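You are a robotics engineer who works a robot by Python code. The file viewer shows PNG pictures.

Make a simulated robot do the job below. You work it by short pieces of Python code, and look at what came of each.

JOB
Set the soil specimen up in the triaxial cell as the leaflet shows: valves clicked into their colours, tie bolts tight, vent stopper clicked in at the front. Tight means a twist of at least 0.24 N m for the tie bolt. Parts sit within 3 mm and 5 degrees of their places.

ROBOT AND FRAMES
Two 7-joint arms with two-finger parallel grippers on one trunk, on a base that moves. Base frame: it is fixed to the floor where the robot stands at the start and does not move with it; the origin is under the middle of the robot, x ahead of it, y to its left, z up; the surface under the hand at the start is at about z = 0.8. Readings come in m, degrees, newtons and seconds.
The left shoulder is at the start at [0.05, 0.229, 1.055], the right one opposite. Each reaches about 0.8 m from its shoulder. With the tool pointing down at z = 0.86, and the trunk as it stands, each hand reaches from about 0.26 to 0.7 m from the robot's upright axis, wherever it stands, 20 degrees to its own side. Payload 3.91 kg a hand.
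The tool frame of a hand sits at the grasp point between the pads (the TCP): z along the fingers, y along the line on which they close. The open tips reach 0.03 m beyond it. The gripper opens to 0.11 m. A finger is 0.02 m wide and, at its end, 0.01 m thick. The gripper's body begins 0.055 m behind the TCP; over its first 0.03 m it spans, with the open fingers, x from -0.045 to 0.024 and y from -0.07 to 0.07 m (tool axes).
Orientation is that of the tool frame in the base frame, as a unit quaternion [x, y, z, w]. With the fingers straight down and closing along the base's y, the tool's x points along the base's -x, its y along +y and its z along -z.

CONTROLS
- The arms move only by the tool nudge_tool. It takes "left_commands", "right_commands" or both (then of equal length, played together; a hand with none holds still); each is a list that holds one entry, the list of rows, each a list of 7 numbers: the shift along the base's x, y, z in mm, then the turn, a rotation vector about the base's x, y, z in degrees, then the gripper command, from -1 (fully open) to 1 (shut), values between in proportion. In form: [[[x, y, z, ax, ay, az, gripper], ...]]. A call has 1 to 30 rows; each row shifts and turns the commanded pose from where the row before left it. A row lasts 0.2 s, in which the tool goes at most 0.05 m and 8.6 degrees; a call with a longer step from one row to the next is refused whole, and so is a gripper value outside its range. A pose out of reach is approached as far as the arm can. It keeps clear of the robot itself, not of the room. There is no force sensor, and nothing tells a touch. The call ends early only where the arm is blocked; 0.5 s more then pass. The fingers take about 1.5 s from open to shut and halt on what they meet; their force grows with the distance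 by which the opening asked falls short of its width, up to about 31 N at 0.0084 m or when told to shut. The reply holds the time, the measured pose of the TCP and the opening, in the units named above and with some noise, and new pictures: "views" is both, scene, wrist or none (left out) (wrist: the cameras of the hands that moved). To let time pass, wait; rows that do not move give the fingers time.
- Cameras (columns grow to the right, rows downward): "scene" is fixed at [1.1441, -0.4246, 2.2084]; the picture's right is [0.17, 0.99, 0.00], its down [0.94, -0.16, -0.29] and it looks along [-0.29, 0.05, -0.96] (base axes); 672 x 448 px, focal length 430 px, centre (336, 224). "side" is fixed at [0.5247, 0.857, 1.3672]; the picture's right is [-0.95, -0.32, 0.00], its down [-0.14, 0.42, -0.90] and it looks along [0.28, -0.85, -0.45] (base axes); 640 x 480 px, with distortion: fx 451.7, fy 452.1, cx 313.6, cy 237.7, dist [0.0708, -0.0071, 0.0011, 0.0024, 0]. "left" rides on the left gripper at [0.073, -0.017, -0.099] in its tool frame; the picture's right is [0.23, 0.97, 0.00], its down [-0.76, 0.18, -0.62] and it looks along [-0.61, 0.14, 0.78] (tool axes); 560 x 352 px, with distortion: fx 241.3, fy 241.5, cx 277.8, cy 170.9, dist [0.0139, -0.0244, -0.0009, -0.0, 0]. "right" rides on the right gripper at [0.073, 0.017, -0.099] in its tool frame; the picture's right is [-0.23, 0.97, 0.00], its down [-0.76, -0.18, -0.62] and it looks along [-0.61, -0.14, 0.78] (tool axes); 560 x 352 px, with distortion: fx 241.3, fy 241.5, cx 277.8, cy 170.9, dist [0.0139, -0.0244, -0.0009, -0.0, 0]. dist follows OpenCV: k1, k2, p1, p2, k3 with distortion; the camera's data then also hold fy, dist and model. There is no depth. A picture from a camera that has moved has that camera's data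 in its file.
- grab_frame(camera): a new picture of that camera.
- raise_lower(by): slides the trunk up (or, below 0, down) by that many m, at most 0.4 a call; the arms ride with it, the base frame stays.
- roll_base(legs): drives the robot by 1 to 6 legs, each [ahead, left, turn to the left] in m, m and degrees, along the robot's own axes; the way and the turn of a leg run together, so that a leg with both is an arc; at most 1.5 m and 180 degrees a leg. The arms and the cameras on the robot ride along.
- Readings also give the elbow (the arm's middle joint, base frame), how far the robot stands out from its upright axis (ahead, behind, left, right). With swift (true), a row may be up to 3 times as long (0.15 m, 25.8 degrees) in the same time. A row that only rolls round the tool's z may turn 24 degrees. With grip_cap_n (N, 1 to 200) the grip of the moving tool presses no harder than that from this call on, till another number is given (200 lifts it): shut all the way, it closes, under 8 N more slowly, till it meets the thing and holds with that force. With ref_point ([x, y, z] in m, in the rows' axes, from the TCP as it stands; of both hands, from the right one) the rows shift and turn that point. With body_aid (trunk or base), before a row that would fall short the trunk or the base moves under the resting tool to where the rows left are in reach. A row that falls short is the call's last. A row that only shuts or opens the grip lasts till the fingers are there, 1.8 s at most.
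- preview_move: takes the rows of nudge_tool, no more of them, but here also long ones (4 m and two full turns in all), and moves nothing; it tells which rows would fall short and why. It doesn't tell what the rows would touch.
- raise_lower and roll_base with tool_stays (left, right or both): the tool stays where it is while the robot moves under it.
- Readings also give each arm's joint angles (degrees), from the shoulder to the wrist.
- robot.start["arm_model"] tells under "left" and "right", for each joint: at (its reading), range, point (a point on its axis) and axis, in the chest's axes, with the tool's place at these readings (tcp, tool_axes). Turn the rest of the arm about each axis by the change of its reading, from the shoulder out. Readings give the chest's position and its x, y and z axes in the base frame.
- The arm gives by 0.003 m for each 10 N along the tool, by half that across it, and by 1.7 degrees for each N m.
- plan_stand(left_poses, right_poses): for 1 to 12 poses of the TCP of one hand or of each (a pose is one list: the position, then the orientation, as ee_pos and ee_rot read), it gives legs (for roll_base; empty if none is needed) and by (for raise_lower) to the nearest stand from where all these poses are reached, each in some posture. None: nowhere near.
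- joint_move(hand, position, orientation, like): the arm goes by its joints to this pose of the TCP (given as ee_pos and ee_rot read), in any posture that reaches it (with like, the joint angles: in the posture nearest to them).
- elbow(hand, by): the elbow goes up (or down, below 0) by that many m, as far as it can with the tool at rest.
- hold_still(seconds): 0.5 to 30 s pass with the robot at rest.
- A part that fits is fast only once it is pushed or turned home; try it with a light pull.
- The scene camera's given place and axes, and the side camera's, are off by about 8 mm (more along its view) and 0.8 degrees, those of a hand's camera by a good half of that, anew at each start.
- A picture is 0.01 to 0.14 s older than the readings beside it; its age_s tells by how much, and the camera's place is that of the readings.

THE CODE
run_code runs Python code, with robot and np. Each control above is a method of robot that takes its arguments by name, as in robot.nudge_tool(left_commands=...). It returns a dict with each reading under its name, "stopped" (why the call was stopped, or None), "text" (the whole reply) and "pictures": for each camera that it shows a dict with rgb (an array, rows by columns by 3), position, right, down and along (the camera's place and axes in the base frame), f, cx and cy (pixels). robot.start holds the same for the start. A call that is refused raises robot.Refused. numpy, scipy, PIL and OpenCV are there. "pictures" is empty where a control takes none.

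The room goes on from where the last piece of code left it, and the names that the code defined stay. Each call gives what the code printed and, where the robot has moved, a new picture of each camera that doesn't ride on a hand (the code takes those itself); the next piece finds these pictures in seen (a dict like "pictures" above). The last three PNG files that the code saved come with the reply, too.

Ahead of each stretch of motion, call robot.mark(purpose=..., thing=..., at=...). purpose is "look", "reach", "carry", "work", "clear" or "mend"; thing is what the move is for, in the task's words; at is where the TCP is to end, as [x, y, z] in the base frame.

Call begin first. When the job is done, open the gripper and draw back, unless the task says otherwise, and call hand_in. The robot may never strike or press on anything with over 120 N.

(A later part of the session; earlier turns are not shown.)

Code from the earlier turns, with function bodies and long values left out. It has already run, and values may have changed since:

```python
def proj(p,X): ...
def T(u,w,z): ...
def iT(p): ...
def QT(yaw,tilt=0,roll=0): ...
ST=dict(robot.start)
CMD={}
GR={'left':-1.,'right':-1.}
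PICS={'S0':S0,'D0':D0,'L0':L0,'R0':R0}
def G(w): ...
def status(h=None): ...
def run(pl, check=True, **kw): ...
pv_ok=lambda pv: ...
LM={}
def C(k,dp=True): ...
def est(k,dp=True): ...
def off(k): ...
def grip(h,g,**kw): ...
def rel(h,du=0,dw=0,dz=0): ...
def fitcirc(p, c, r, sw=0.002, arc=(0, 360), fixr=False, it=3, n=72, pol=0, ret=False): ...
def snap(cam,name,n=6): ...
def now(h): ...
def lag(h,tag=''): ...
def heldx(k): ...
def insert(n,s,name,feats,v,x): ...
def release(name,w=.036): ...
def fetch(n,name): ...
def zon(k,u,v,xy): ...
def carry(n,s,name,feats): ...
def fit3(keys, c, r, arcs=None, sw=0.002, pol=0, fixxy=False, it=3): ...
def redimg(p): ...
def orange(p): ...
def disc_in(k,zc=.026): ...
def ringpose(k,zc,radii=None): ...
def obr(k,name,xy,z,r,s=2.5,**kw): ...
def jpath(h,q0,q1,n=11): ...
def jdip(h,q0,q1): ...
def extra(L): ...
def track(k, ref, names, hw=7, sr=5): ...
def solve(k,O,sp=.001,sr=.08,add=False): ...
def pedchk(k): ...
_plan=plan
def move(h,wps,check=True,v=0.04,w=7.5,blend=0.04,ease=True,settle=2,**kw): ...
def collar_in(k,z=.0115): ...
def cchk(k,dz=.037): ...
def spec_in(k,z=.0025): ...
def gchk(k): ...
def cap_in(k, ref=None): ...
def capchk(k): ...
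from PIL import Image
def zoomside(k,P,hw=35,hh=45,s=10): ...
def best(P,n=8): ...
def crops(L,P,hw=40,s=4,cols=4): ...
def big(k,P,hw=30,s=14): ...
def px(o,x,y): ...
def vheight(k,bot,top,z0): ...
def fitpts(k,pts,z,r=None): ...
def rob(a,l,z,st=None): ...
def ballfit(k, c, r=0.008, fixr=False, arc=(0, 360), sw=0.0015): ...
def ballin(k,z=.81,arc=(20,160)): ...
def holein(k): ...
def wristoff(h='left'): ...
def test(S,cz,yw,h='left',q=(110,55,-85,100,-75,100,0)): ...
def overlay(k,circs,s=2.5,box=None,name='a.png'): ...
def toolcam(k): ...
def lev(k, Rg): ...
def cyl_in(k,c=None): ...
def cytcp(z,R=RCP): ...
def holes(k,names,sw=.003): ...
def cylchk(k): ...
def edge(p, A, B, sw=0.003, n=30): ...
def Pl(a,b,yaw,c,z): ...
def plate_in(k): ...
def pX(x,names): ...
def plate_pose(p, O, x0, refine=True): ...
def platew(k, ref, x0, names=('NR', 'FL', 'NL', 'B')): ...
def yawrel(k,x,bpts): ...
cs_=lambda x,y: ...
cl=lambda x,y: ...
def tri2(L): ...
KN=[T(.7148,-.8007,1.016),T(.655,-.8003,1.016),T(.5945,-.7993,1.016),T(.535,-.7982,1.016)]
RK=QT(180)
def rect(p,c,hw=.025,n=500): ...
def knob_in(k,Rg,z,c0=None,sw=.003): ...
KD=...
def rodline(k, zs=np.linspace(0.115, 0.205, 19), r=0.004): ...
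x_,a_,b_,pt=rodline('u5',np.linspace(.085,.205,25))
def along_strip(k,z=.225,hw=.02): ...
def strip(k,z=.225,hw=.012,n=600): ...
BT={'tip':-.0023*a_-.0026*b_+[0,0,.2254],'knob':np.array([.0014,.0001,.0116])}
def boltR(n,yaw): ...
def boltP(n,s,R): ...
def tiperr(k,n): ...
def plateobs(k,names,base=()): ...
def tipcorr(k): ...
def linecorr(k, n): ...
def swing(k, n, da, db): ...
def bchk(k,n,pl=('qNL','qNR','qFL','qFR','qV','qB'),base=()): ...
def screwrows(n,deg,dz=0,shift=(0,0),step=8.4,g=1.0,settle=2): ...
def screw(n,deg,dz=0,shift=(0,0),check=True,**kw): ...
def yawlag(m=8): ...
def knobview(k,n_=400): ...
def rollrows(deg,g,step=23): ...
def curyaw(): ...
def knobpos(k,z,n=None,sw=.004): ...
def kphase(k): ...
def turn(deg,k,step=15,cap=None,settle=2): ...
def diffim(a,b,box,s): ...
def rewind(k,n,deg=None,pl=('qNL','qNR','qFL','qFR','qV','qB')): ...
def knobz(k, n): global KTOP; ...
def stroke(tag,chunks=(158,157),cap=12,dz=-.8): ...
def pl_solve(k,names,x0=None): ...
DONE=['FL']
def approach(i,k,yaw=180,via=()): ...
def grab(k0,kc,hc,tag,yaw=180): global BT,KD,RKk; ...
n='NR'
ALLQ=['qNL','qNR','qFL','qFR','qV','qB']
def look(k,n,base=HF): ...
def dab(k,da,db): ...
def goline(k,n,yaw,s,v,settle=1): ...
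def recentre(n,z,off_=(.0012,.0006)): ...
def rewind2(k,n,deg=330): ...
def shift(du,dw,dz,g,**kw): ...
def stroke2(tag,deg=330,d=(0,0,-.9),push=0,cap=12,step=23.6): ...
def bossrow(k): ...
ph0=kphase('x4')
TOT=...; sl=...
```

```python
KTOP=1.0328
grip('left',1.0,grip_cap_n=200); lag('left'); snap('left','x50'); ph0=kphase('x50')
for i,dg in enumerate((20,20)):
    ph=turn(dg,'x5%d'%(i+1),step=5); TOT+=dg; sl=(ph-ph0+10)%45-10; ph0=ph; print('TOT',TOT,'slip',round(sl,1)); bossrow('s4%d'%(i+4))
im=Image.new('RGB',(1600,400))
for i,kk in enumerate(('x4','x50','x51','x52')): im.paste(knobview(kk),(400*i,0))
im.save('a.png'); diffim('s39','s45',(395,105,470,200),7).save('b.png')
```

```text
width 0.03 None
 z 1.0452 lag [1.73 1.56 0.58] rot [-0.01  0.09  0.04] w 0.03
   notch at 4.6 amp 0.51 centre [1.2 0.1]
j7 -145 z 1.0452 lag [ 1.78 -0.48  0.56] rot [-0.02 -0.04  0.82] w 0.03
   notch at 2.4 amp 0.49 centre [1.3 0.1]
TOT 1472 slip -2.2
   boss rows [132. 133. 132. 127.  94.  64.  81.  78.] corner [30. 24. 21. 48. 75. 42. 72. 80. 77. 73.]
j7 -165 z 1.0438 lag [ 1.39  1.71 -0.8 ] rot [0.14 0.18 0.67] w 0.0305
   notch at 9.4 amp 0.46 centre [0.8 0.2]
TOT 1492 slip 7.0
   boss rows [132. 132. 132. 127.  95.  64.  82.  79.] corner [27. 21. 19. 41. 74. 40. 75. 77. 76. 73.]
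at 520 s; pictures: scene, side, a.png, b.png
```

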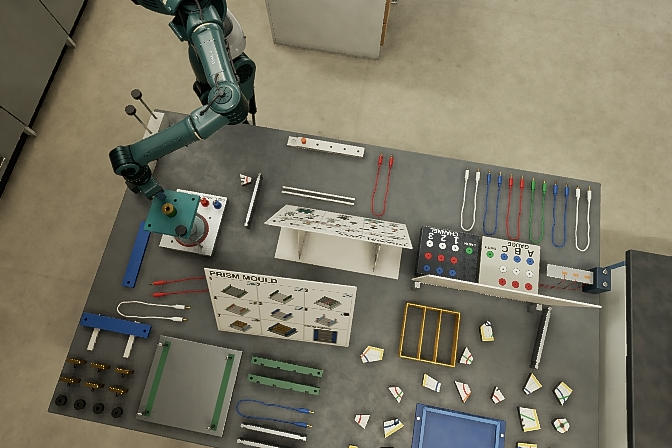

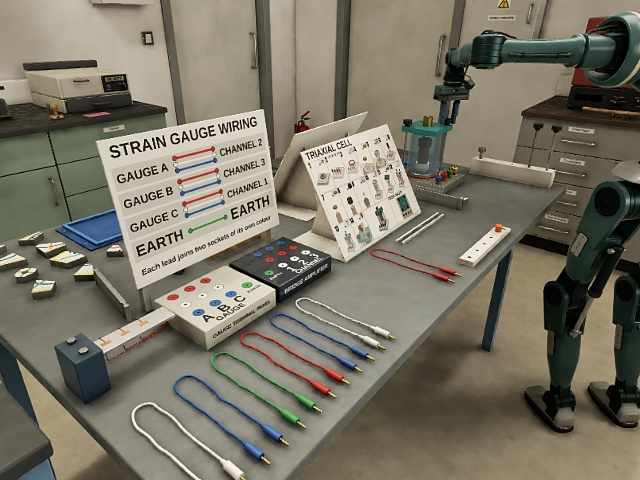

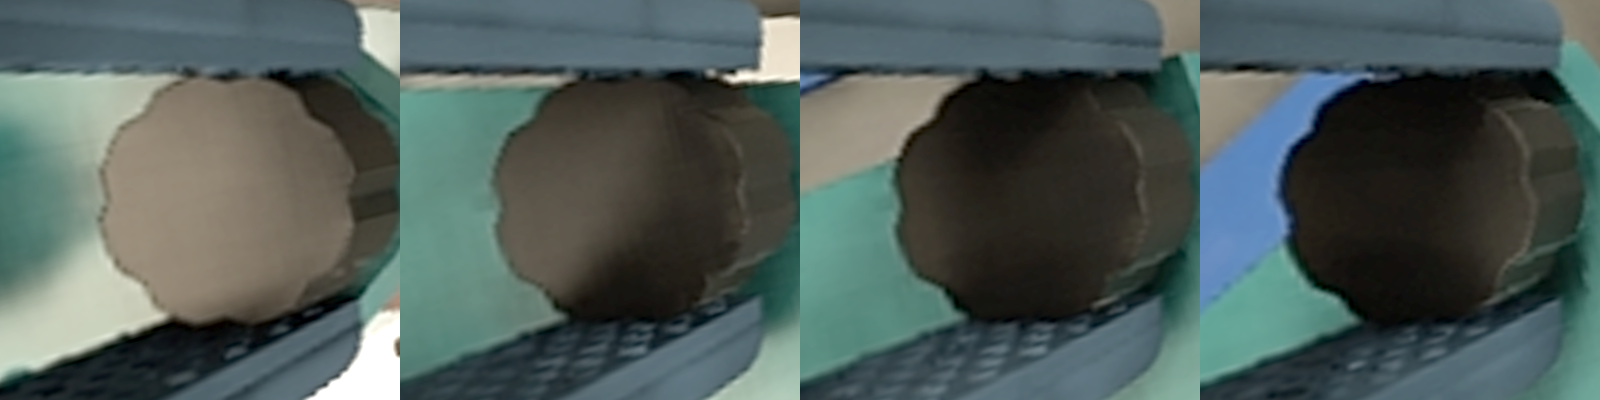

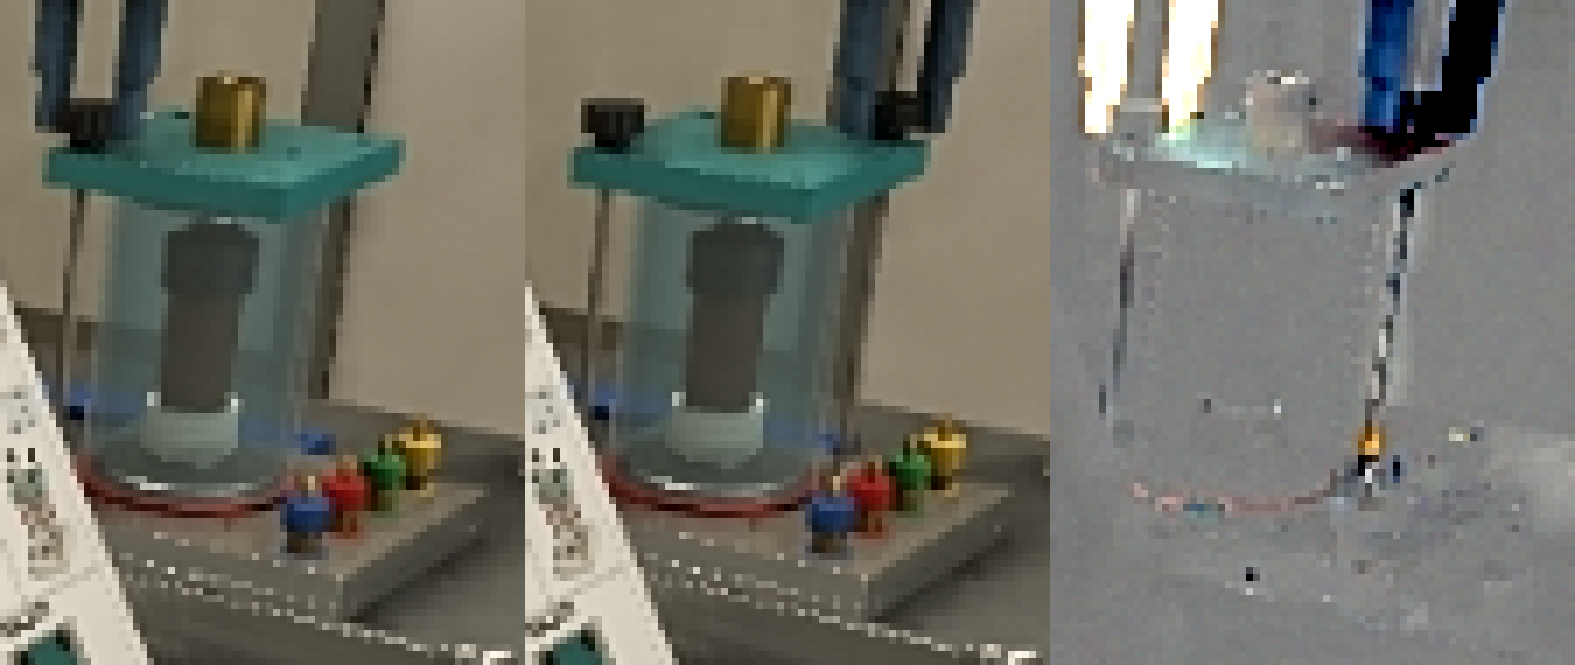

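```python
DONE=['FL','NR']
robot.mark(purpose='clear',thing='tie bolt 2',at=list(rel('left',0,0,40)))
grip('left',G(.046)); lag('left','released')
def approach(i,k,yaw=180,via=(),swift=False):
    robot.mark(purpose='reach',thing='tie bolt %d'%(i+1),at=list(KN[i]+[0,0,.012]))
    wps=[(rel('left',0,0,45),None,G(.046),.025)]+list(via)+[(KN[i]+T(.03,.04,.068),QT(yaw-15),G(.05)),(KN[i]+[0,0,.05],QT(yaw),G(.05),.02)]
    if swift:
        rows,end=_plan('left',wps,.04,15,.04); rows=rows+[[0,0,0,0,0,0,end[2]]]*3
        pv=robot.preview_move(left_commands=[rows]); print(len(rows),pv['text']); assert pv_ok(pv)
        run({'left':(rows,end)},check=False,swift=True)
    else: move('left',wps,w=8.3,settle=3)
    status()
    snap('left',k); p=C(k); cc,rr,q=fitcirc(p,KN[i],.0158,sw=.004,arc=(yaw-90,yaw+90),fixr=True); t,R=est(k); print('knob',iT(cc),q,'knob-tcp',iT(cc-t)*1000)
    h0=T(iT(KN[i])[0]-.002,-.7962,.86); hc,hr,q=fitcirc(p,h0,.0047,sw=.003,arc=(yaw-290,yaw-70),pol=1); print('rack hole',iT(hc),round(hr*1000,2),q,'hole-tcp',iT(hc-t)*1000)
    overlay(k,[(cc,.0158),(hc,hr)],s=5,box=(190,20,365,180)); return cc,hc
print(curyaw())
kc,hc=approach(2,'z1',via=[(T(.80,-.655,1.095),QT(20),G(.048)),(T(.72,-.70,1.095),QT(95),G(.05))],swift=True)
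```

```text
width 0.0456 None
released z 1.0453 lag [-0.32  3.24  0.68] rot [0.15 0.19 0.08] w 0.0456
-42.000225089853615
23 every row is in reach
left T [ 0.5958 -0.7978  1.0659] meas-cmd mm [ 1.3  1.5 -1.6] rot [ 0.02 -0.11  0.06] w 0.0498 q [  99.   51. -103.  125.  -89.   82.  118.] elb [ 0.71 -0.53  1.3 ]
right T [ 0.3136 -1.0854  1.2469] meas-cmd mm [-0.2 -0.6 -0.1] rot [ 0.    0.   -0.11] w 0.0319 q [118.  57. -89. 118. -65. 103.  20.] elb [ 0.03 -1.17  1.36]
t 525.8 base [ 0.2102 -0.6759] -44.0 chest z 1.2721 stopped None
knob [ 0.5956 -0.7994  1.0175] (0.21, 45) knob-tcp [ -0.548   -1.2379 -49.4849]
rack hole [ 0.5929 -0.7968  0.86  ] 4.75 (0.07, 68) hole-tcp [  -3.219     1.3542 -206.9849]
at 526 s; pictures: scene, side, a.png
```

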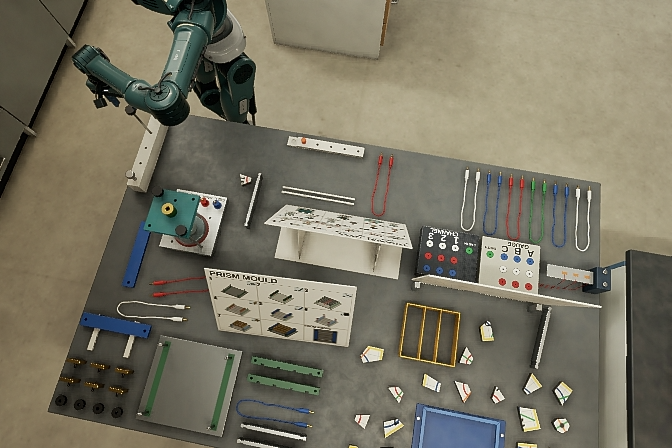

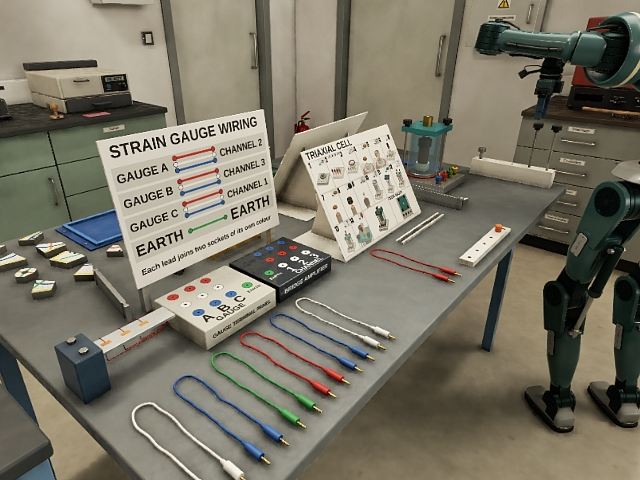

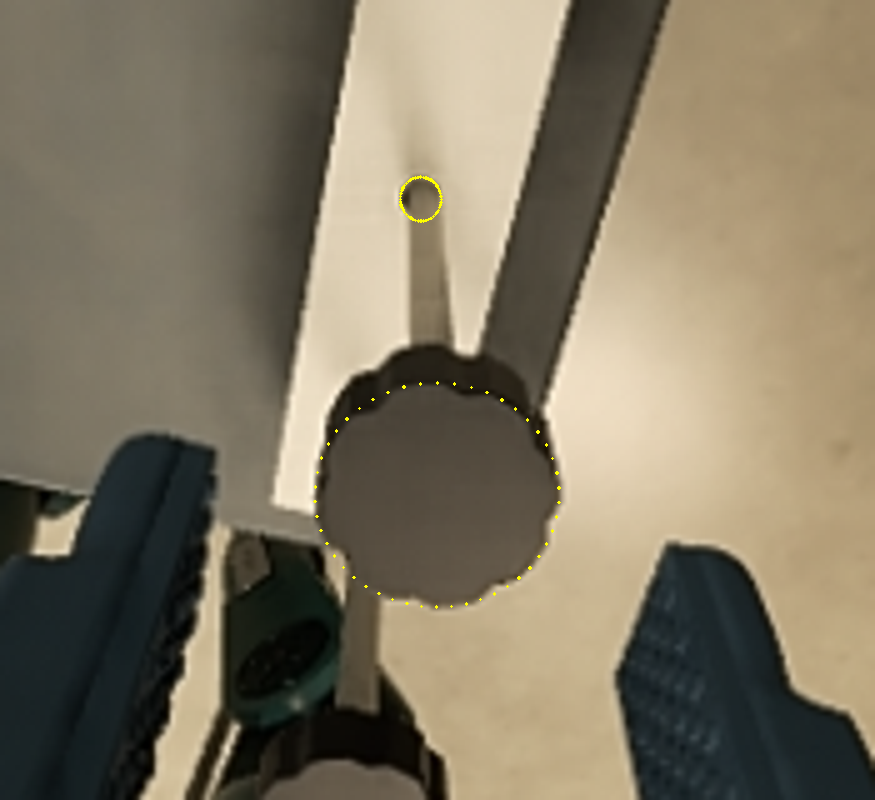

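```python
def grab2(k0,kc,hc,tag):
    d,zz,v=grab(k0,kc,hc,tag); x_,_,_,_=rodline(tag+'b',np.linspace(.085,.16,16)); L=BT['tip'][2]; ka=BT['knob']@a_; ra=v@a_+.0001
    BT['tip']=(ka+(ra-ka)*(L-.011)/(zz-.011))*a_+(x_[0]-.0002)*b_+[0,0,L]; print('tip a,b',BT['tip']@a_*1000,BT['tip']@b_*1000); return d
def overhole(k,n,base):
    look(k,n,base=base); rodline(k,np.linspace(.085,.205,25)); print(knob_in(k,RK,KD))
    t,R=est(k); v=R.inv().apply(LM['q'+n]-t); print('hole a,b,z',v@a_*1000,v@b_*1000,v[2]*1000)
    im=Image.new('RGB',(1400,1480)); im.paste(Image.fromarray(PICS[k]['rgb']).resize((1400,880),Image.BICUBIC),(0,0)); im.paste(strip(k,v[2]),(0,880)); im.paste(strip(k,BT['tip'][2]),(700,880)); im.save('a.png')
d_=grab2('z1',kc,hc,'z2')
n='FR'; Y3=215; RBo=boltR(n,Y3); q_=LM['q'+n]
robot.mark(purpose='carry',thing='tie bolt 3',at=list(np.r_[q_[:2],1.05]))
move('left',[(CMD['left'][0]+d_*.085,None,1.0,.025),(T(.70,-.745,1.20),QT(192),1.0),(T(.80,-.70,1.25),QT(200),1.0),(T(.91,-.67,1.252),QT(210),1.0),(boltP(n,-11,RBo)-T(.001,.001,0),RBo,1.0,.02)],v=.035,settle=3); status()
overhole('z4',n,['hFR'])
```

```text
z 1.0300 lag [1.06 2.53 0.24] rot [-0.11 -0.24  0.1 ] w 0.0412
knob in tool [-0.44  0.19 12.5 ] (0.25, 37)
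width 0.0313 None
 z 1.0299 lag [0.97 2.52 0.13] rot [-0.1  -0.24  0.1 ] w 0.0313
z2b across at 225: -0.29 slope -0.0015 dia 7.6 res 0.04
knob [-0.41  0.09 12.39] a -0.42 rack hole a,b -1.33 -0.94 4.78 (0.07, 65)
z2b across at 225: -0.29 slope -0.0015 dia 7.6 res 0.04
tip a,b -1.516535557484518 -0.4888240433282153
left T [ 0.9578 -0.6191  1.2487] meas-cmd mm [-0.3  3.  -0.2] rot [ 0.07 -0.32  0.27] w 0.0313 q [114.  56. -98.  45. -89. 107.  67.] elb [ 0.7  -0.49  1.35]
right T [ 0.3138 -1.0855  1.247 ] meas-cmd mm [ 0.  -0.6  0. ] rot [ 0.    0.   -0.11] w 0.0319 q [117.  57. -90. 118. -65. 103.  20.] elb [ 0.03 -1.17  1.36]
t 532.9 base [ 0.2102 -0.6759] -44.0 chest z 1.2752 stopped None
z4 ['hFR', 'qNL', 'qV', 'qB'] dp [ 0.65 -1.58  1.09] res 0.26 true-cmd [0.84 2.11 1.14]
z4 tip off line [1.05 1.78] depth -12.1 knob off line [-0.09  1.14]
z4 across at 225: -0.37 slope -0.0020 dia 7.4 res 0.06
(array([-0.0001,  0.0004, -0.0124]), (0.36, 31))
hole a,b,z -3.6687803688214884 -0.10573379001094259 239.31368274619007
at 533 s; pictures: scene, side, a.png
```

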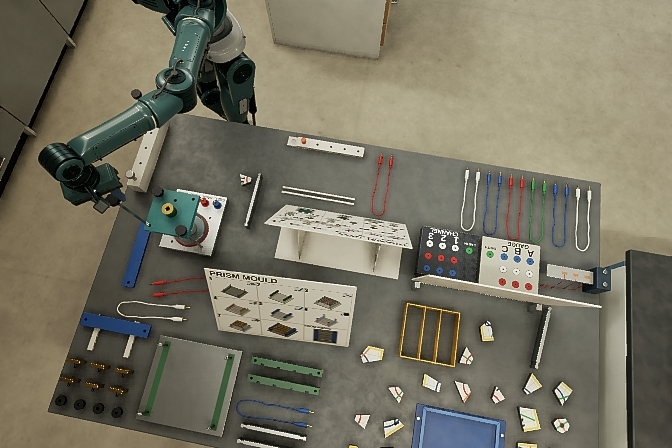

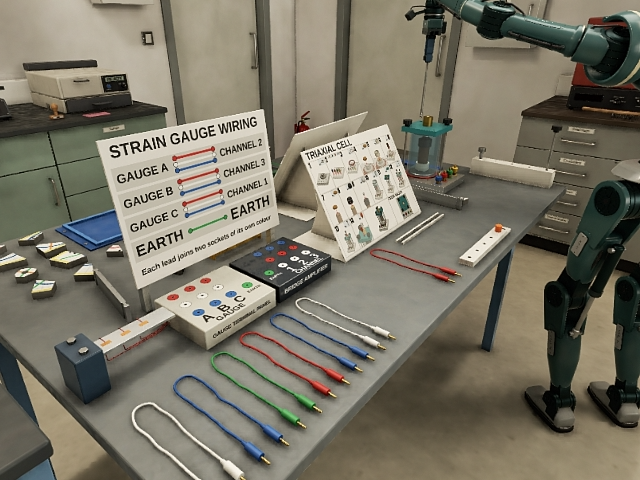

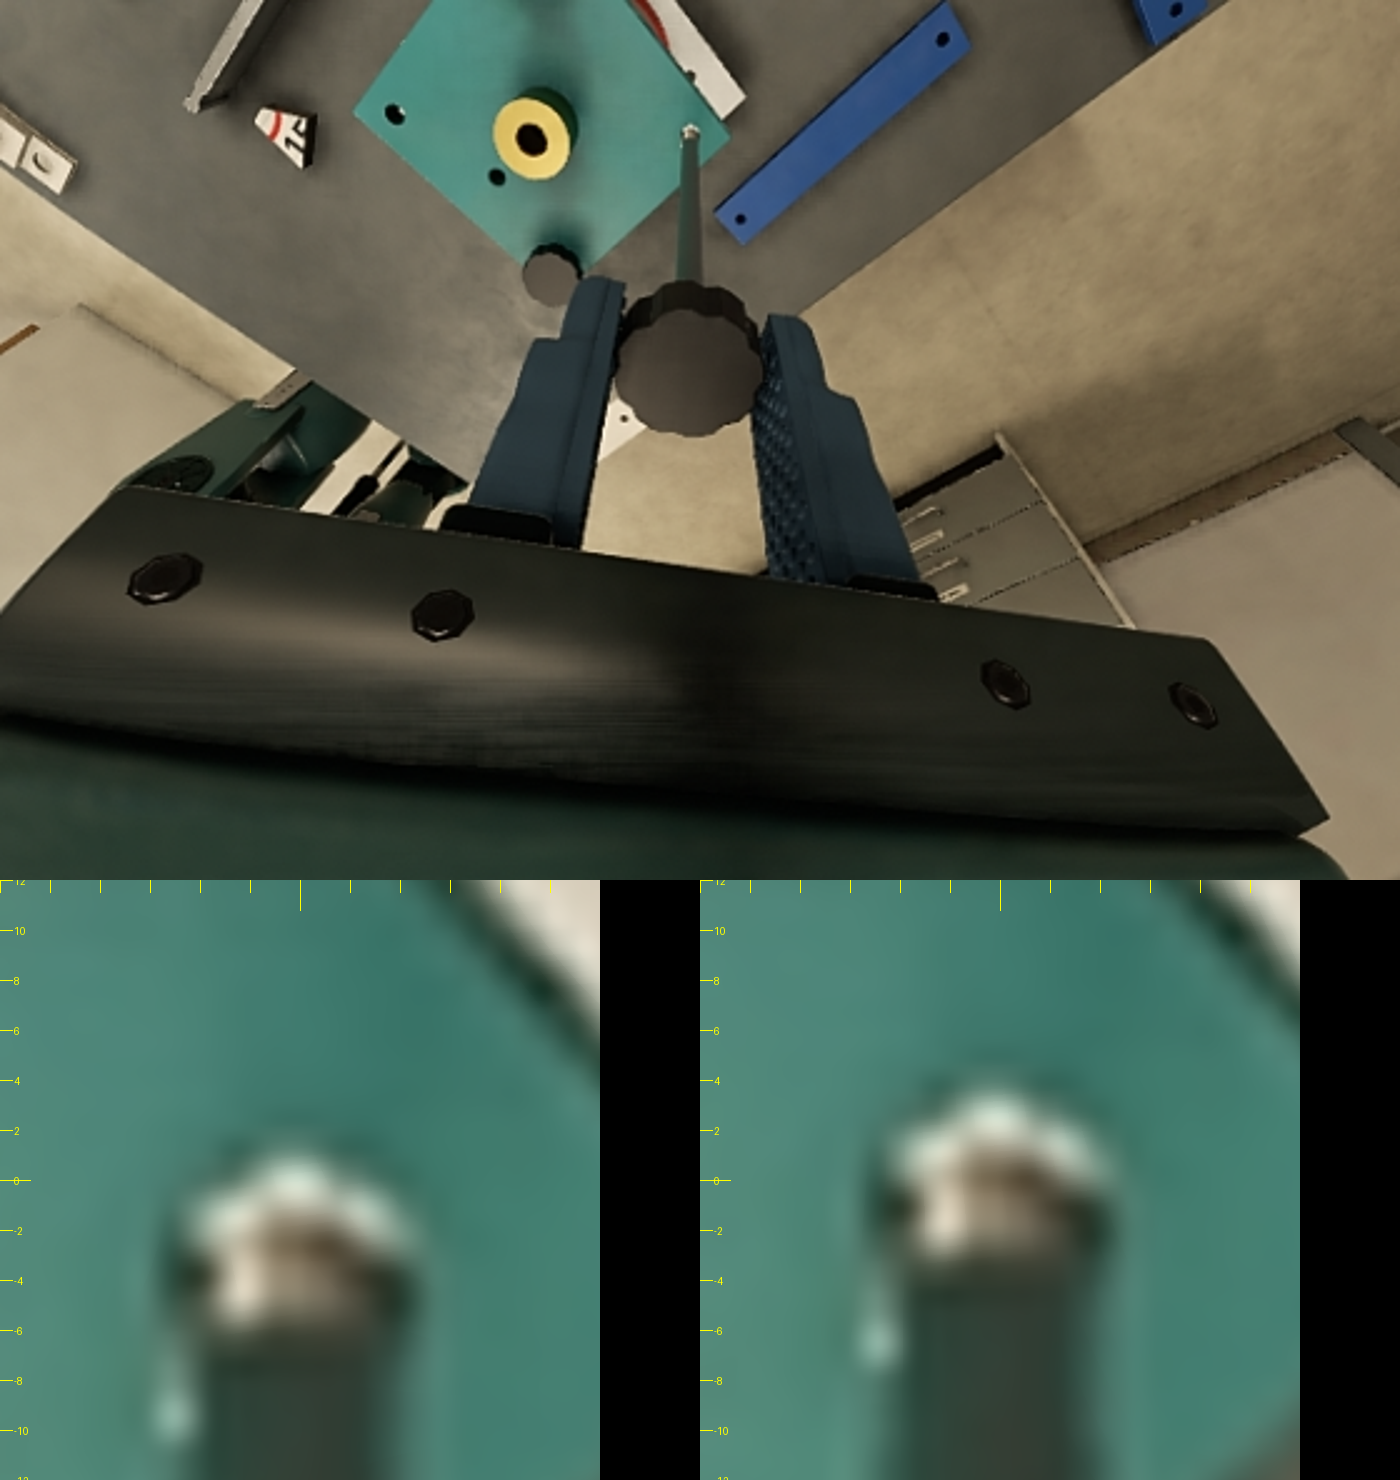

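```python
BT['tip']=-.00175*a_-.0004*b_+[0,0,BT['tip'][2]]
p1=CMD['left'][0]+dab('z4',-1.8,.3)
move('left',[(p1+[0,0,-.008],RBo,1.0,.005),(p1+[0,0,-.018],RBo,1.0)],v=.003,settle=2); lag('left')
k='z5'; e,s=look(k,n,base=['hFR']); x_,_,_,_=rodline(k,np.linspace(.085,.205,25)); c5,q=knob_in(k,RK,KD); print(c5,q)
t,R=est(k); v=R.inv().apply(q_-t); strip(k,v[2]).save('b.png')
if s>4 and off(k)[2]<.0025:
    goline('z5',n,Y3,100,.016); look('z6',n,base=['hFR'])
    goline('z6',n,Y3,176,.014,3); k='z7'; look(k,n,base=[]); rodline(k,np.linspace(.185,.205,10))
    t,R=est(k); v=R.inv().apply(LM['h'+n]-t); print('hole a,b,z',v@a_*1000,v@b_*1000,v[2]*1000)
    im=Image.new('RGB',(1400,1480)); im.paste(Image.fromarray(PICS[k]['rgb']).resize((1400,880),Image.BICUBIC),(0,0)); im.paste(strip(k,v[2]),(0,880)); im.paste(strip(k,BT['tip'][2]),(700,880)); im.save('a.png')
```

```text
z 1.2300 lag [ 1.82  1.44 -0.98] rot [ 0.18 -0.3   0.28] w 0.0313
  skip hFR (0.23, 40) 4.32
z5 ['qNL', 'qV', 'qB'] dp [-0.01 -0.19  0.76] res 0.22 true-cmd [ 1.8   1.24 -0.23]
z5 tip off line [ 0.72 -0.72] depth 7.2 knob off line [-0.14 -1.13]
z5 across at 225: -0.82 slope -0.0057 dia 7.4 res 0.14
[-0.0001  0.0004 -0.0124] (0.32, 33)
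 z 1.1383 lag [2.72 2.42 0.19] rot [ 0.16 -0.22  0.31] w 0.0313
z6 ['hFR', 'qNL', 'qB'] dp [-0.48 -0.68  0.69] res 0.32 true-cmd [2.24 1.74 0.88]
z6 tip off line [-0.5  -0.11] depth 99.0 knob off line [0.39 0.45]
 z 1.0626 lag [2.   1.65 1.07] rot [-0.05 -0.37  0.17] w 0.0313
z7 ['qNL', 'qB'] dp [-0.15  0.32 -0.08] res 0.26 true-cmd [1.85 1.96 1.  ]
z7 tip off line [0.24 0.2 ] depth 175.4 knob off line [-0.35  0.22]
z7 across at 225: -1.08 slope -0.0099 dia 7.3 res 0.03
hole a,b,z -2.1163765710390194 -0.47410841031836193 234.3414428515124
at 539 s; pictures: scene, side, b.png, a.png
```

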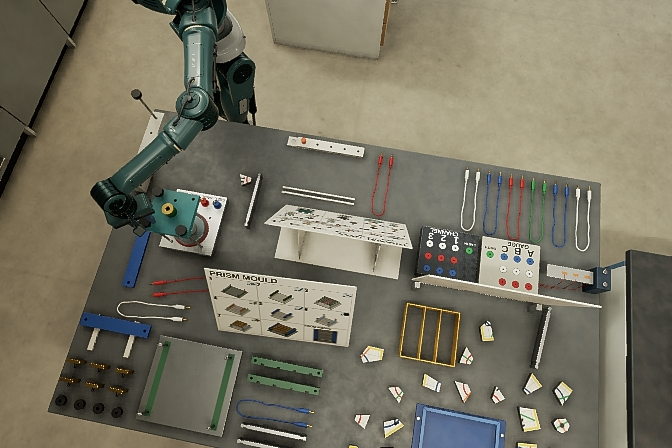

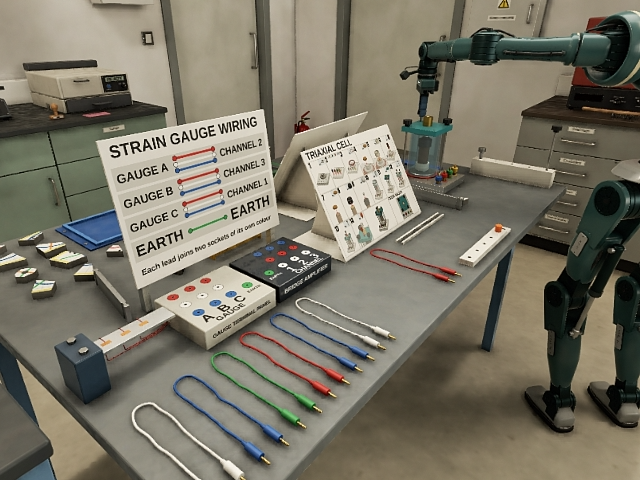

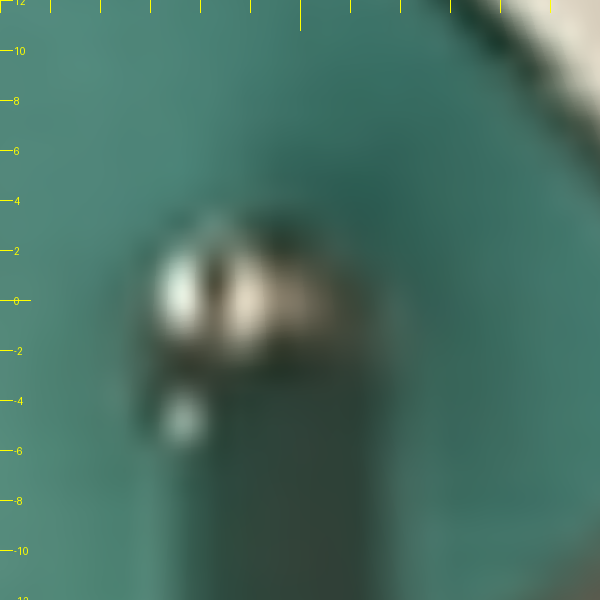

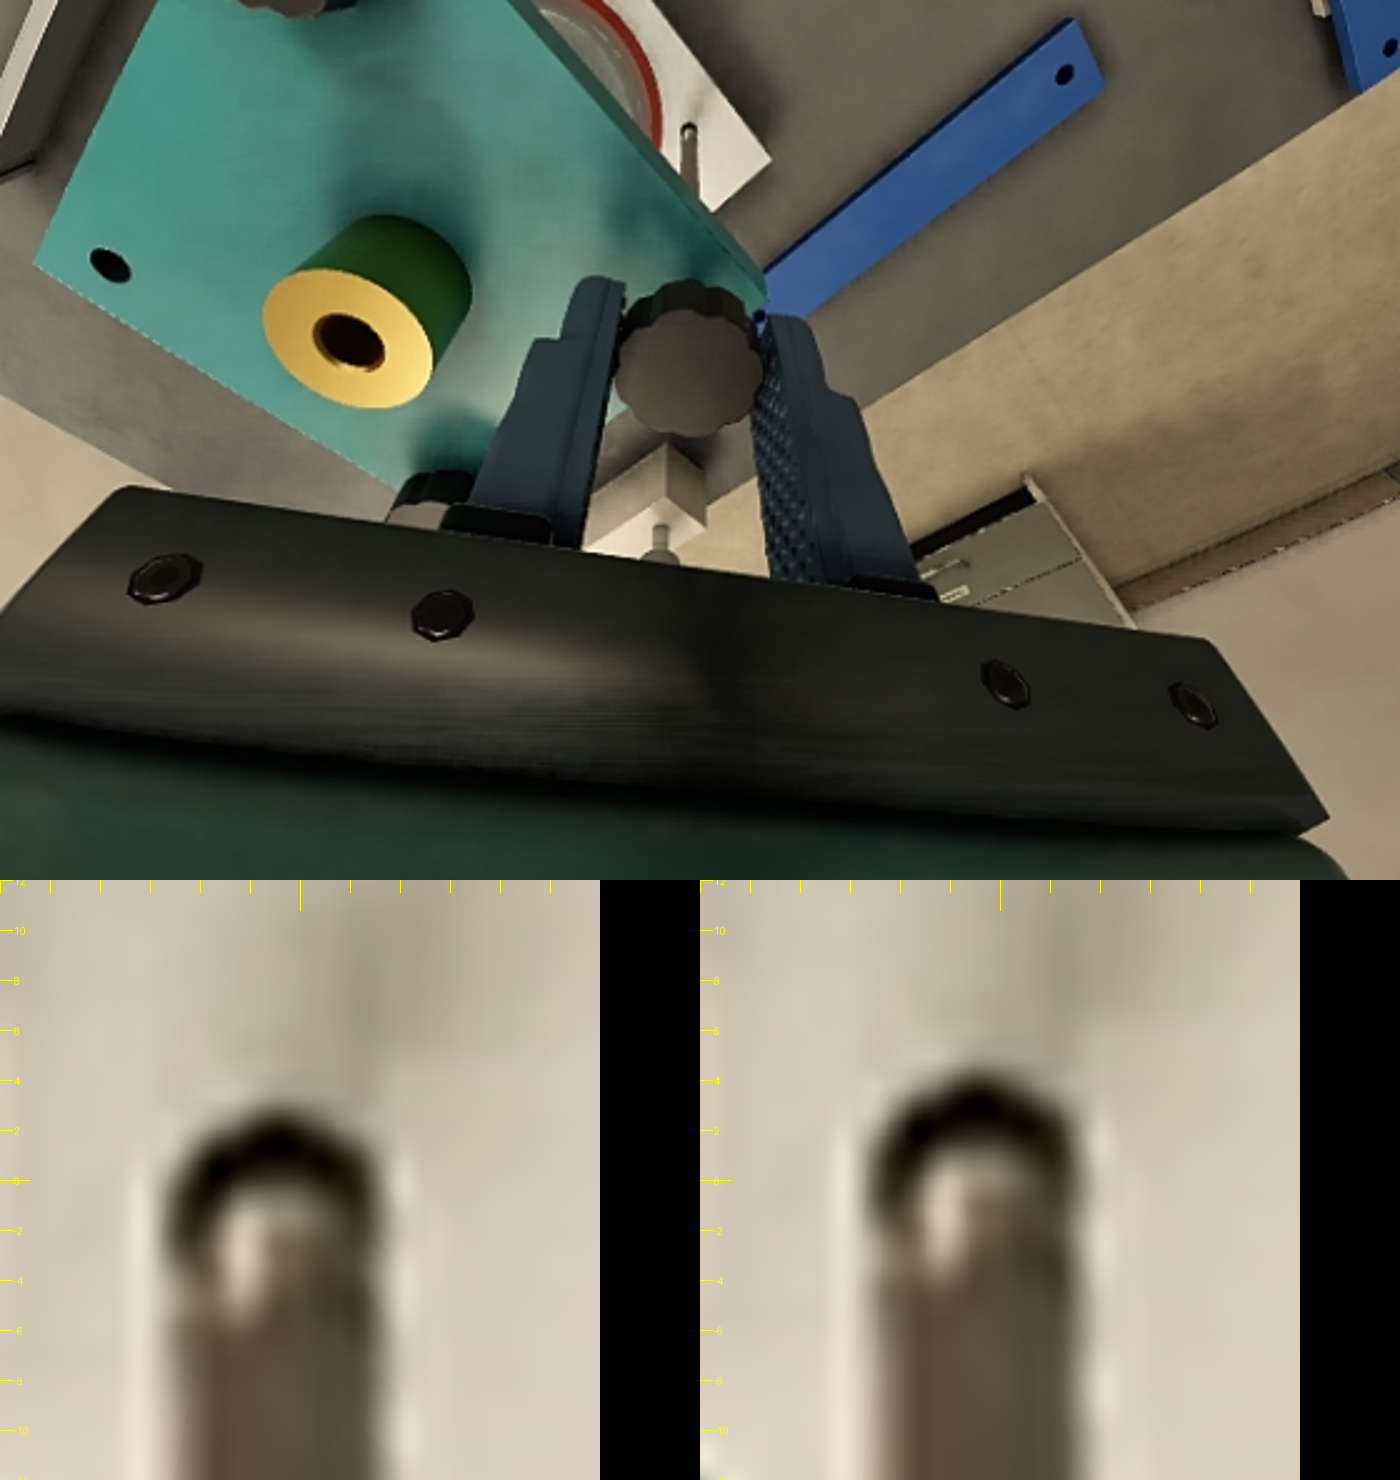

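```python
RBo=CMD['left'][1]
move('left',[(rel('left',0,0,-13.5),RBo,1.0)],v=.0035,settle=2); lag('left')
k='z8'; e,s=look(k,n,base=[]); print(knob_in(k,RK,KD)); KTOP=1.0375; z,d=knobz(k,n); kphase(k); j7=ST['left_joint angles'][6]; print(j7)
assert 186<s<190
robot.mark(purpose='work',thing='tie bolt 3',at=list(CMD['left'][0]))
dg=round(j7+166); ph=turn(dg,'aa0',step=18); TOT=dg
recentre(n,1.0485,(.0017,.0012))
z,d=rewind2('aa1r',n); KTOP=z
Image.fromarray(PICS['aa1r']['rgb']).resize((1400,880),Image.BICUBIC).save('a.png')
```

```text
z 1.0489 lag [3.56 0.7  0.93] rot [ 0.01 -0.58  0.27] w 0.0313
z8 ['qNL', 'qB'] dp [-0.78 -0.07  0.06] res 0.23 true-cmd [2.79 0.63 0.99]
z8 tip off line [ 1.89 -0.64] depth 189.0 knob off line [ 0.62 -1.  ]
(array([-0.0003,  0.0005, -0.0124]), (0.37, 31))
   knob top 1.0366 (0.32, 33) knob-hole [ 0.7  -0.54] knob-tcp [ -0.06  -0.04 -12.41]
   notch at 0.2 amp 0.51 centre [0.5 0.2]
71.8
j7 -166 z 1.0484 lag [0.98 0.12 0.35] rot [-0.15  0.1   0.39] w 0.0313
   notch at 1.7 amp 0.54 centre [0.9 0.2]
j7 163 z 1.0479 lag [-0.69  1.61 -0.58] rot [0.23 0.19 0.23] w 0.043
Traceback (most recent call last):
  File "code198", line 8, in <module>
    z,d=rewind2('aa1r',n); KTOP=z
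        ~~~~~~~^^^^^^^^^^
  File "code191", line 9, in rewind2
    snap('left',k); solve(k,plateobs(k,[a for a in ALLQ if a[1:]!=n and a[1:] not in DONE]),sp=.002,sr=.12); return knobz(k,n)
                    ~~~~~^^^^^^^^^^^^^^^^^^^^^^^^^^^^^^^^^^^^^^^^^^^^^^^^^^^^^^^^^^^^^^^^^^^^^^^^^^^^^^^^^^
  File "code70", line 22, in solve
    s=least_squares(f,np.zeros(6),x_scale=1e-3,loss='soft_l1'); DP[k]=d0+s.x
  File "code70", line 21, in f
    t,R=campose(p,CAL[p['cam']],d0+x); return np.r_[(pix(p,(X-t)@R)-uv).ravel()/.2,x[:3]/sp,x[3:]/np.radians(sr)]
                                                            ~^~
ValueError: operands could not be broadcast together with shapes (0,) (3,)
at 548 s; pictures: scene, side
```

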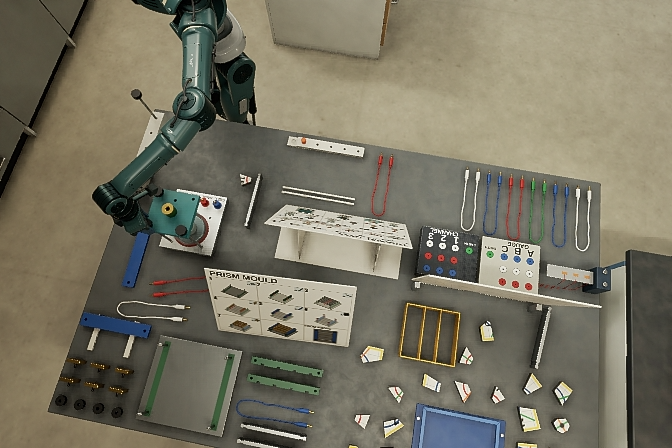

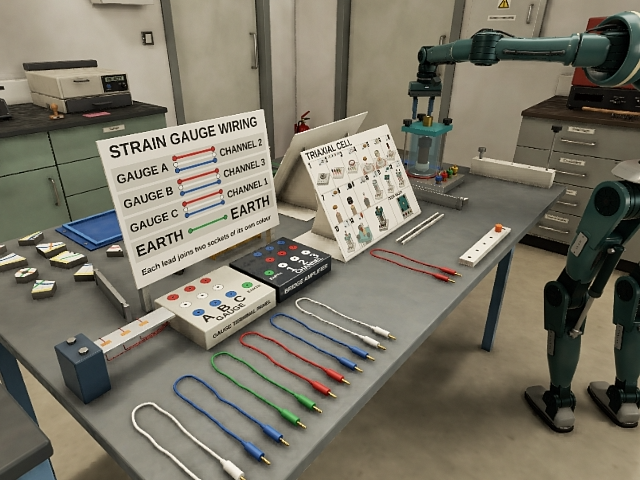

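```python
k='aa1r'; overlay(k,[(LM['qB'],.017),(LM['qV'],.0045),(np.r_[q_[:2],1.0365],.0158),(q_,.0046)])
print(iT(est(k)[0]-q_)*1000); knobz(k,n)
for arc in((0,360),(200,340),(180,360)): print(fitcirc(C(k),LM['qB'],.017,sw=.004,arc=arc,fixr=True))
```

```text
[-2.3738 -0.3338 37.1513]
   knob top 1.0354 (0.17, 45) knob-hole [-1.14 -1.16] knob-tcp [  1.23  -0.83 -12.51]
(array([ 0.654 , -0.8469,  1.0424]), 0.017, (0.04, 25))
(array([ 0.6541, -0.8469,  1.0424]), 0.017, (0.03, 41))
(array([ 0.6541, -0.8469,  1.0424]), 0.017, (0.04, 40))
at 548 s; pictures: a.png
```

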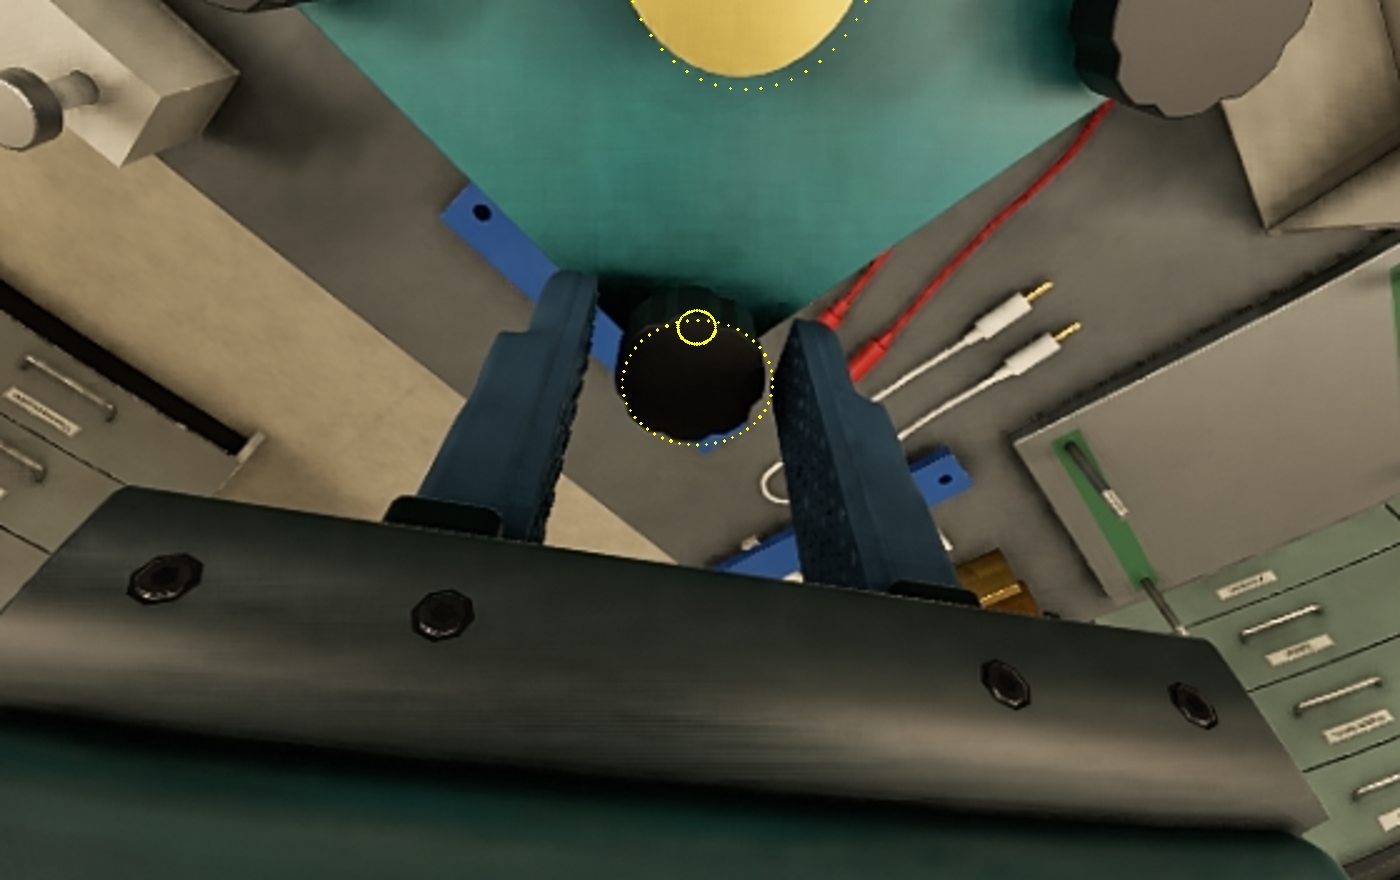

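```python
def solve2(k,n):
    O=plateobs(k,[a for a in ALLQ if a[1:]!=n and a[1:] not in DONE])
    if 'qB' not in O:
        cc,_,q=fitcirc(C(k),LM['qB'],.017,sw=.004,fixr=True)
        if q[1]>=18 and q[0]<.15: O['qB']=tuple(proj(C(k),cc)[0])
    if O: solve(k,O,sp=.002,sr=.12)
def rewind2(k,n,deg=330):
    rows,end=rollrows(deg,G(.043),23.9); pre=[] if GR['left']<.5 else [[0,0,0,0,0,0,G(.043)]]
    run({'left':(pre+rows+[[0,0,0,0,0,0,G(.043)]],end)}); lag('left','j7 %.0f'%ST['left_joint angles'][6])
    snap('left',k); solve2(k,n); return knobz(k,n)
solve2(k,n); z,d=knobz(k,n); KTOP=z; z0=z
for i in range(3):
    sl=stroke2('aa%d'%(i+1),d=(0,0,0),push=1.0); TOT+=330
    z,d=rewind2('aa%dr'%(i+2),n); KTOP=z; print('TOT',TOT,'slip',round(sl,1))
    if i==0 and z>z0-.0004: break
```

```text
aa1r ['qB'] dp [ 1.92 -0.28  0.01] res 0.0 true-cmd [ 1.23  1.33 -0.58]
   knob top 1.0372 (0.19, 45) knob-hole [-0.32 -0.33] knob-tcp [  0.14   0.28 -10.73]
width 0.0315 None
   notch at 33.1 amp 0.45 centre [-0.1  0.2]
j7 -167 z 1.0463 lag [ 1.88  0.09 -1.16] rot [-0.12 -0.17  0.07] w 0.0305
   notch at 21.6 amp 0.37 centre [ 1.5 -2.3]
j7 163 z 1.0467 lag [-0.21  1.66 -0.75] rot [0.22 0.17 0.26] w 0.0427
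aa2r ['qB'] dp [ 1.32 -0.22  0.01] res 0.0 true-cmd [ 1.11  1.45 -0.74]
   knob top 1.0357 (0.2, 46) knob-hole [-0.32 -0.18] knob-tcp [  0.26   0.32 -11.03]
TOT 568 slip -11.5
width 0.0305 None
   notch at 30.5 amp 0.42 centre [0.6 0.3]
j7 -167 z 1.0455 lag [ 1.02  1.59 -0.97] rot [ 0.06  0.04 -0.03] w 0.0305
   notch at 24.2 amp 0.61 centre [-0.4 -1.8]
j7 163 z 1.0474 lag [0.17 3.08 0.86] rot [0.14 0.03 0.14] w 0.0426
aa3r ['qB'] dp [ 0.97 -1.1  -0.03] res 0.0 true-cmd [1.13 1.98 0.82]
   knob top 1.0352 (0.21, 45) knob-hole [-0.36 -0.33] knob-tcp [  0.2   -0.37 -12.17]
TOT 898 slip -6.3
width 0.0307 None
   notch at 15.5 amp 0.49 centre [-0.5  0.2]
j7 -167 z 1.0458 lag [0.61 0.12 0.25] rot [ 0.11  0.33 -0.1 ] w 0.0307
   notch at 15.4 amp 0.50 centre [1.  0.3]
j7 163 z 1.0459 lag [1.97 2.96 0.42] rot [0.51 0.05 0.2 ] w 0.0423
aa4r ['qB'] dp [-0.26 -0.69 -0.05] res 0.0 true-cmd [1.71 2.26 0.37]
   knob top 1.0340 (0.21, 46) knob-hole [-0.29 -0.22] knob-tcp [ -0.31  -0.54 -11.88]
TOT 1228 slip -0.1
at 575 s; pictures: scene, side
```

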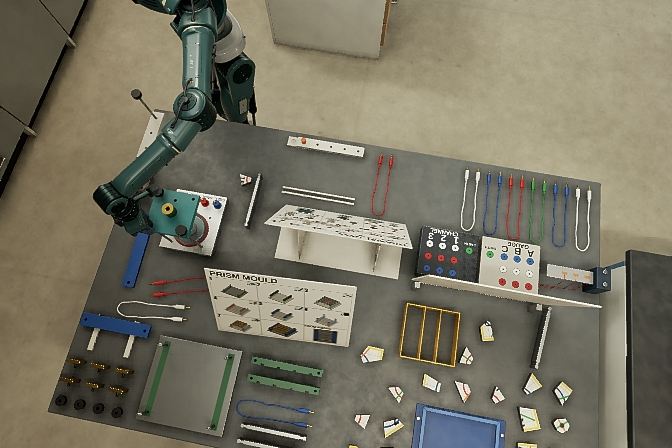

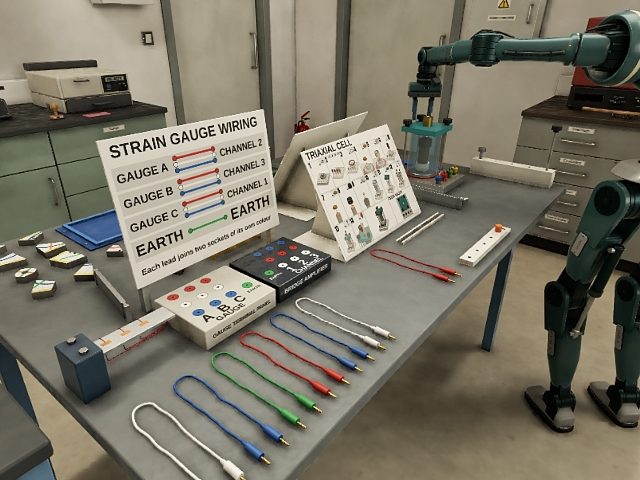

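```python
def ylag(): return iT((now('left')[1]*CMD['left'][1].inv()).as_rotvec(degrees=True))[2]
def tighten(tag,first,steps=(25,25,25,25,20,20,20),d=(0,0,0)):
    global TOT
    shift(*d,G(.036),grip_cap_n=200); grip('left',1.0,grip_cap_n=200); lag('left','grip'); snap('left',tag+'g'); ph0=kphase(tag+'g'); hi=0
    for i,dg in enumerate((first,)+tuple(steps)):
        if ST['left_joint angles'][6]-dg<-168: print('wrist at its end'); return False
        ph=turn(dg,tag+str(i),step=18 if dg>60 else 6.5); TOT+=dg; sl=(ph-ph0+10)%45-10; ph0=ph; yl=ylag(); print('TOT',TOT,'slip',round(sl,1),'twist lag %.2f'%yl)
        hi+=yl>.55
        if hi>=2 or yl>.95: return True
    return False
KTOP=1.0330
ok=tighten('ab',190,d=(-.2,-.5,-.5)); print(ok); bossrow('s50'); diffim('s45','s50',(395,105,470,200),7).save('b.png')
```

```text
width 0.0301 None
grip z 1.0459 lag [2.   2.9  0.86] rot [ 0.54 -0.01  0.24] w 0.0301
   notch at 1.5 amp 0.43 centre [-0.9  0.1]
j7 -27 z 1.0436 lag [ 2.58 -0.29 -1.35] rot [-0.75 -0.25 -0.19] w 0.03
   notch at 2.1 amp 0.39 centre [1.  0.3]
TOT 1418 slip 0.6 twist lag -0.19
j7 -52 z 1.0445 lag [ 2.09  0.23 -0.55] rot [-0.74 -0.07 -0.28] w 0.03
   notch at 3.2 amp 0.45 centre [0.3 0.2]
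TOT 1443 slip 1.0 twist lag -0.28
j7 -77 z 1.0447 lag [ 1.69  1.21 -0.27] rot [-0.58  0.13 -0.  ] w 0.03
   notch at 0.7 amp 0.36 centre [ 0.2 -0.2]
TOT 1468 slip -2.5 twist lag -0.00
j7 -101 z 1.0444 lag [ 1.55  0.77 -0.62] rot [-0.23  0.23  0.85] w 0.0303
   notch at 4.7 amp 0.43 centre [1.2 0.4]
TOT 1493 slip 4.0 twist lag 0.85
j7 -127 z 1.0445 lag [ 1.02  1.67 -0.46] rot [-0.23  0.27  0.39] w 0.0303
   notch at 29.2 amp 0.38 centre [0.5 0.1]
TOT 1518 slip 24.5 twist lag 0.39
j7 -147 z 1.0438 lag [-0.02  1.3  -1.16] rot [-0.19  0.4   0.38] w 0.0308
   notch at 0.0 amp 0.21 centre [0.1 0.2]
TOT 1538 slip 15.8 twist lag 0.38
j7 -166 z 1.0448 lag [ 0.71  3.26 -0.17] rot [0.26 0.25 0.98] w 0.0308
   notch at 20.4 amp 0.59 centre [-0.6  0.1]
TOT 1558 slip 20.4 twist lag 0.98
True
   boss rows [ 90. 100. 101.  99. 109.  54.  86.  81.] corner [20. 17. 16. 55. 80. 71. 80. 77. 76. 73.]
at 587 s; pictures: scene, side, b.png
```

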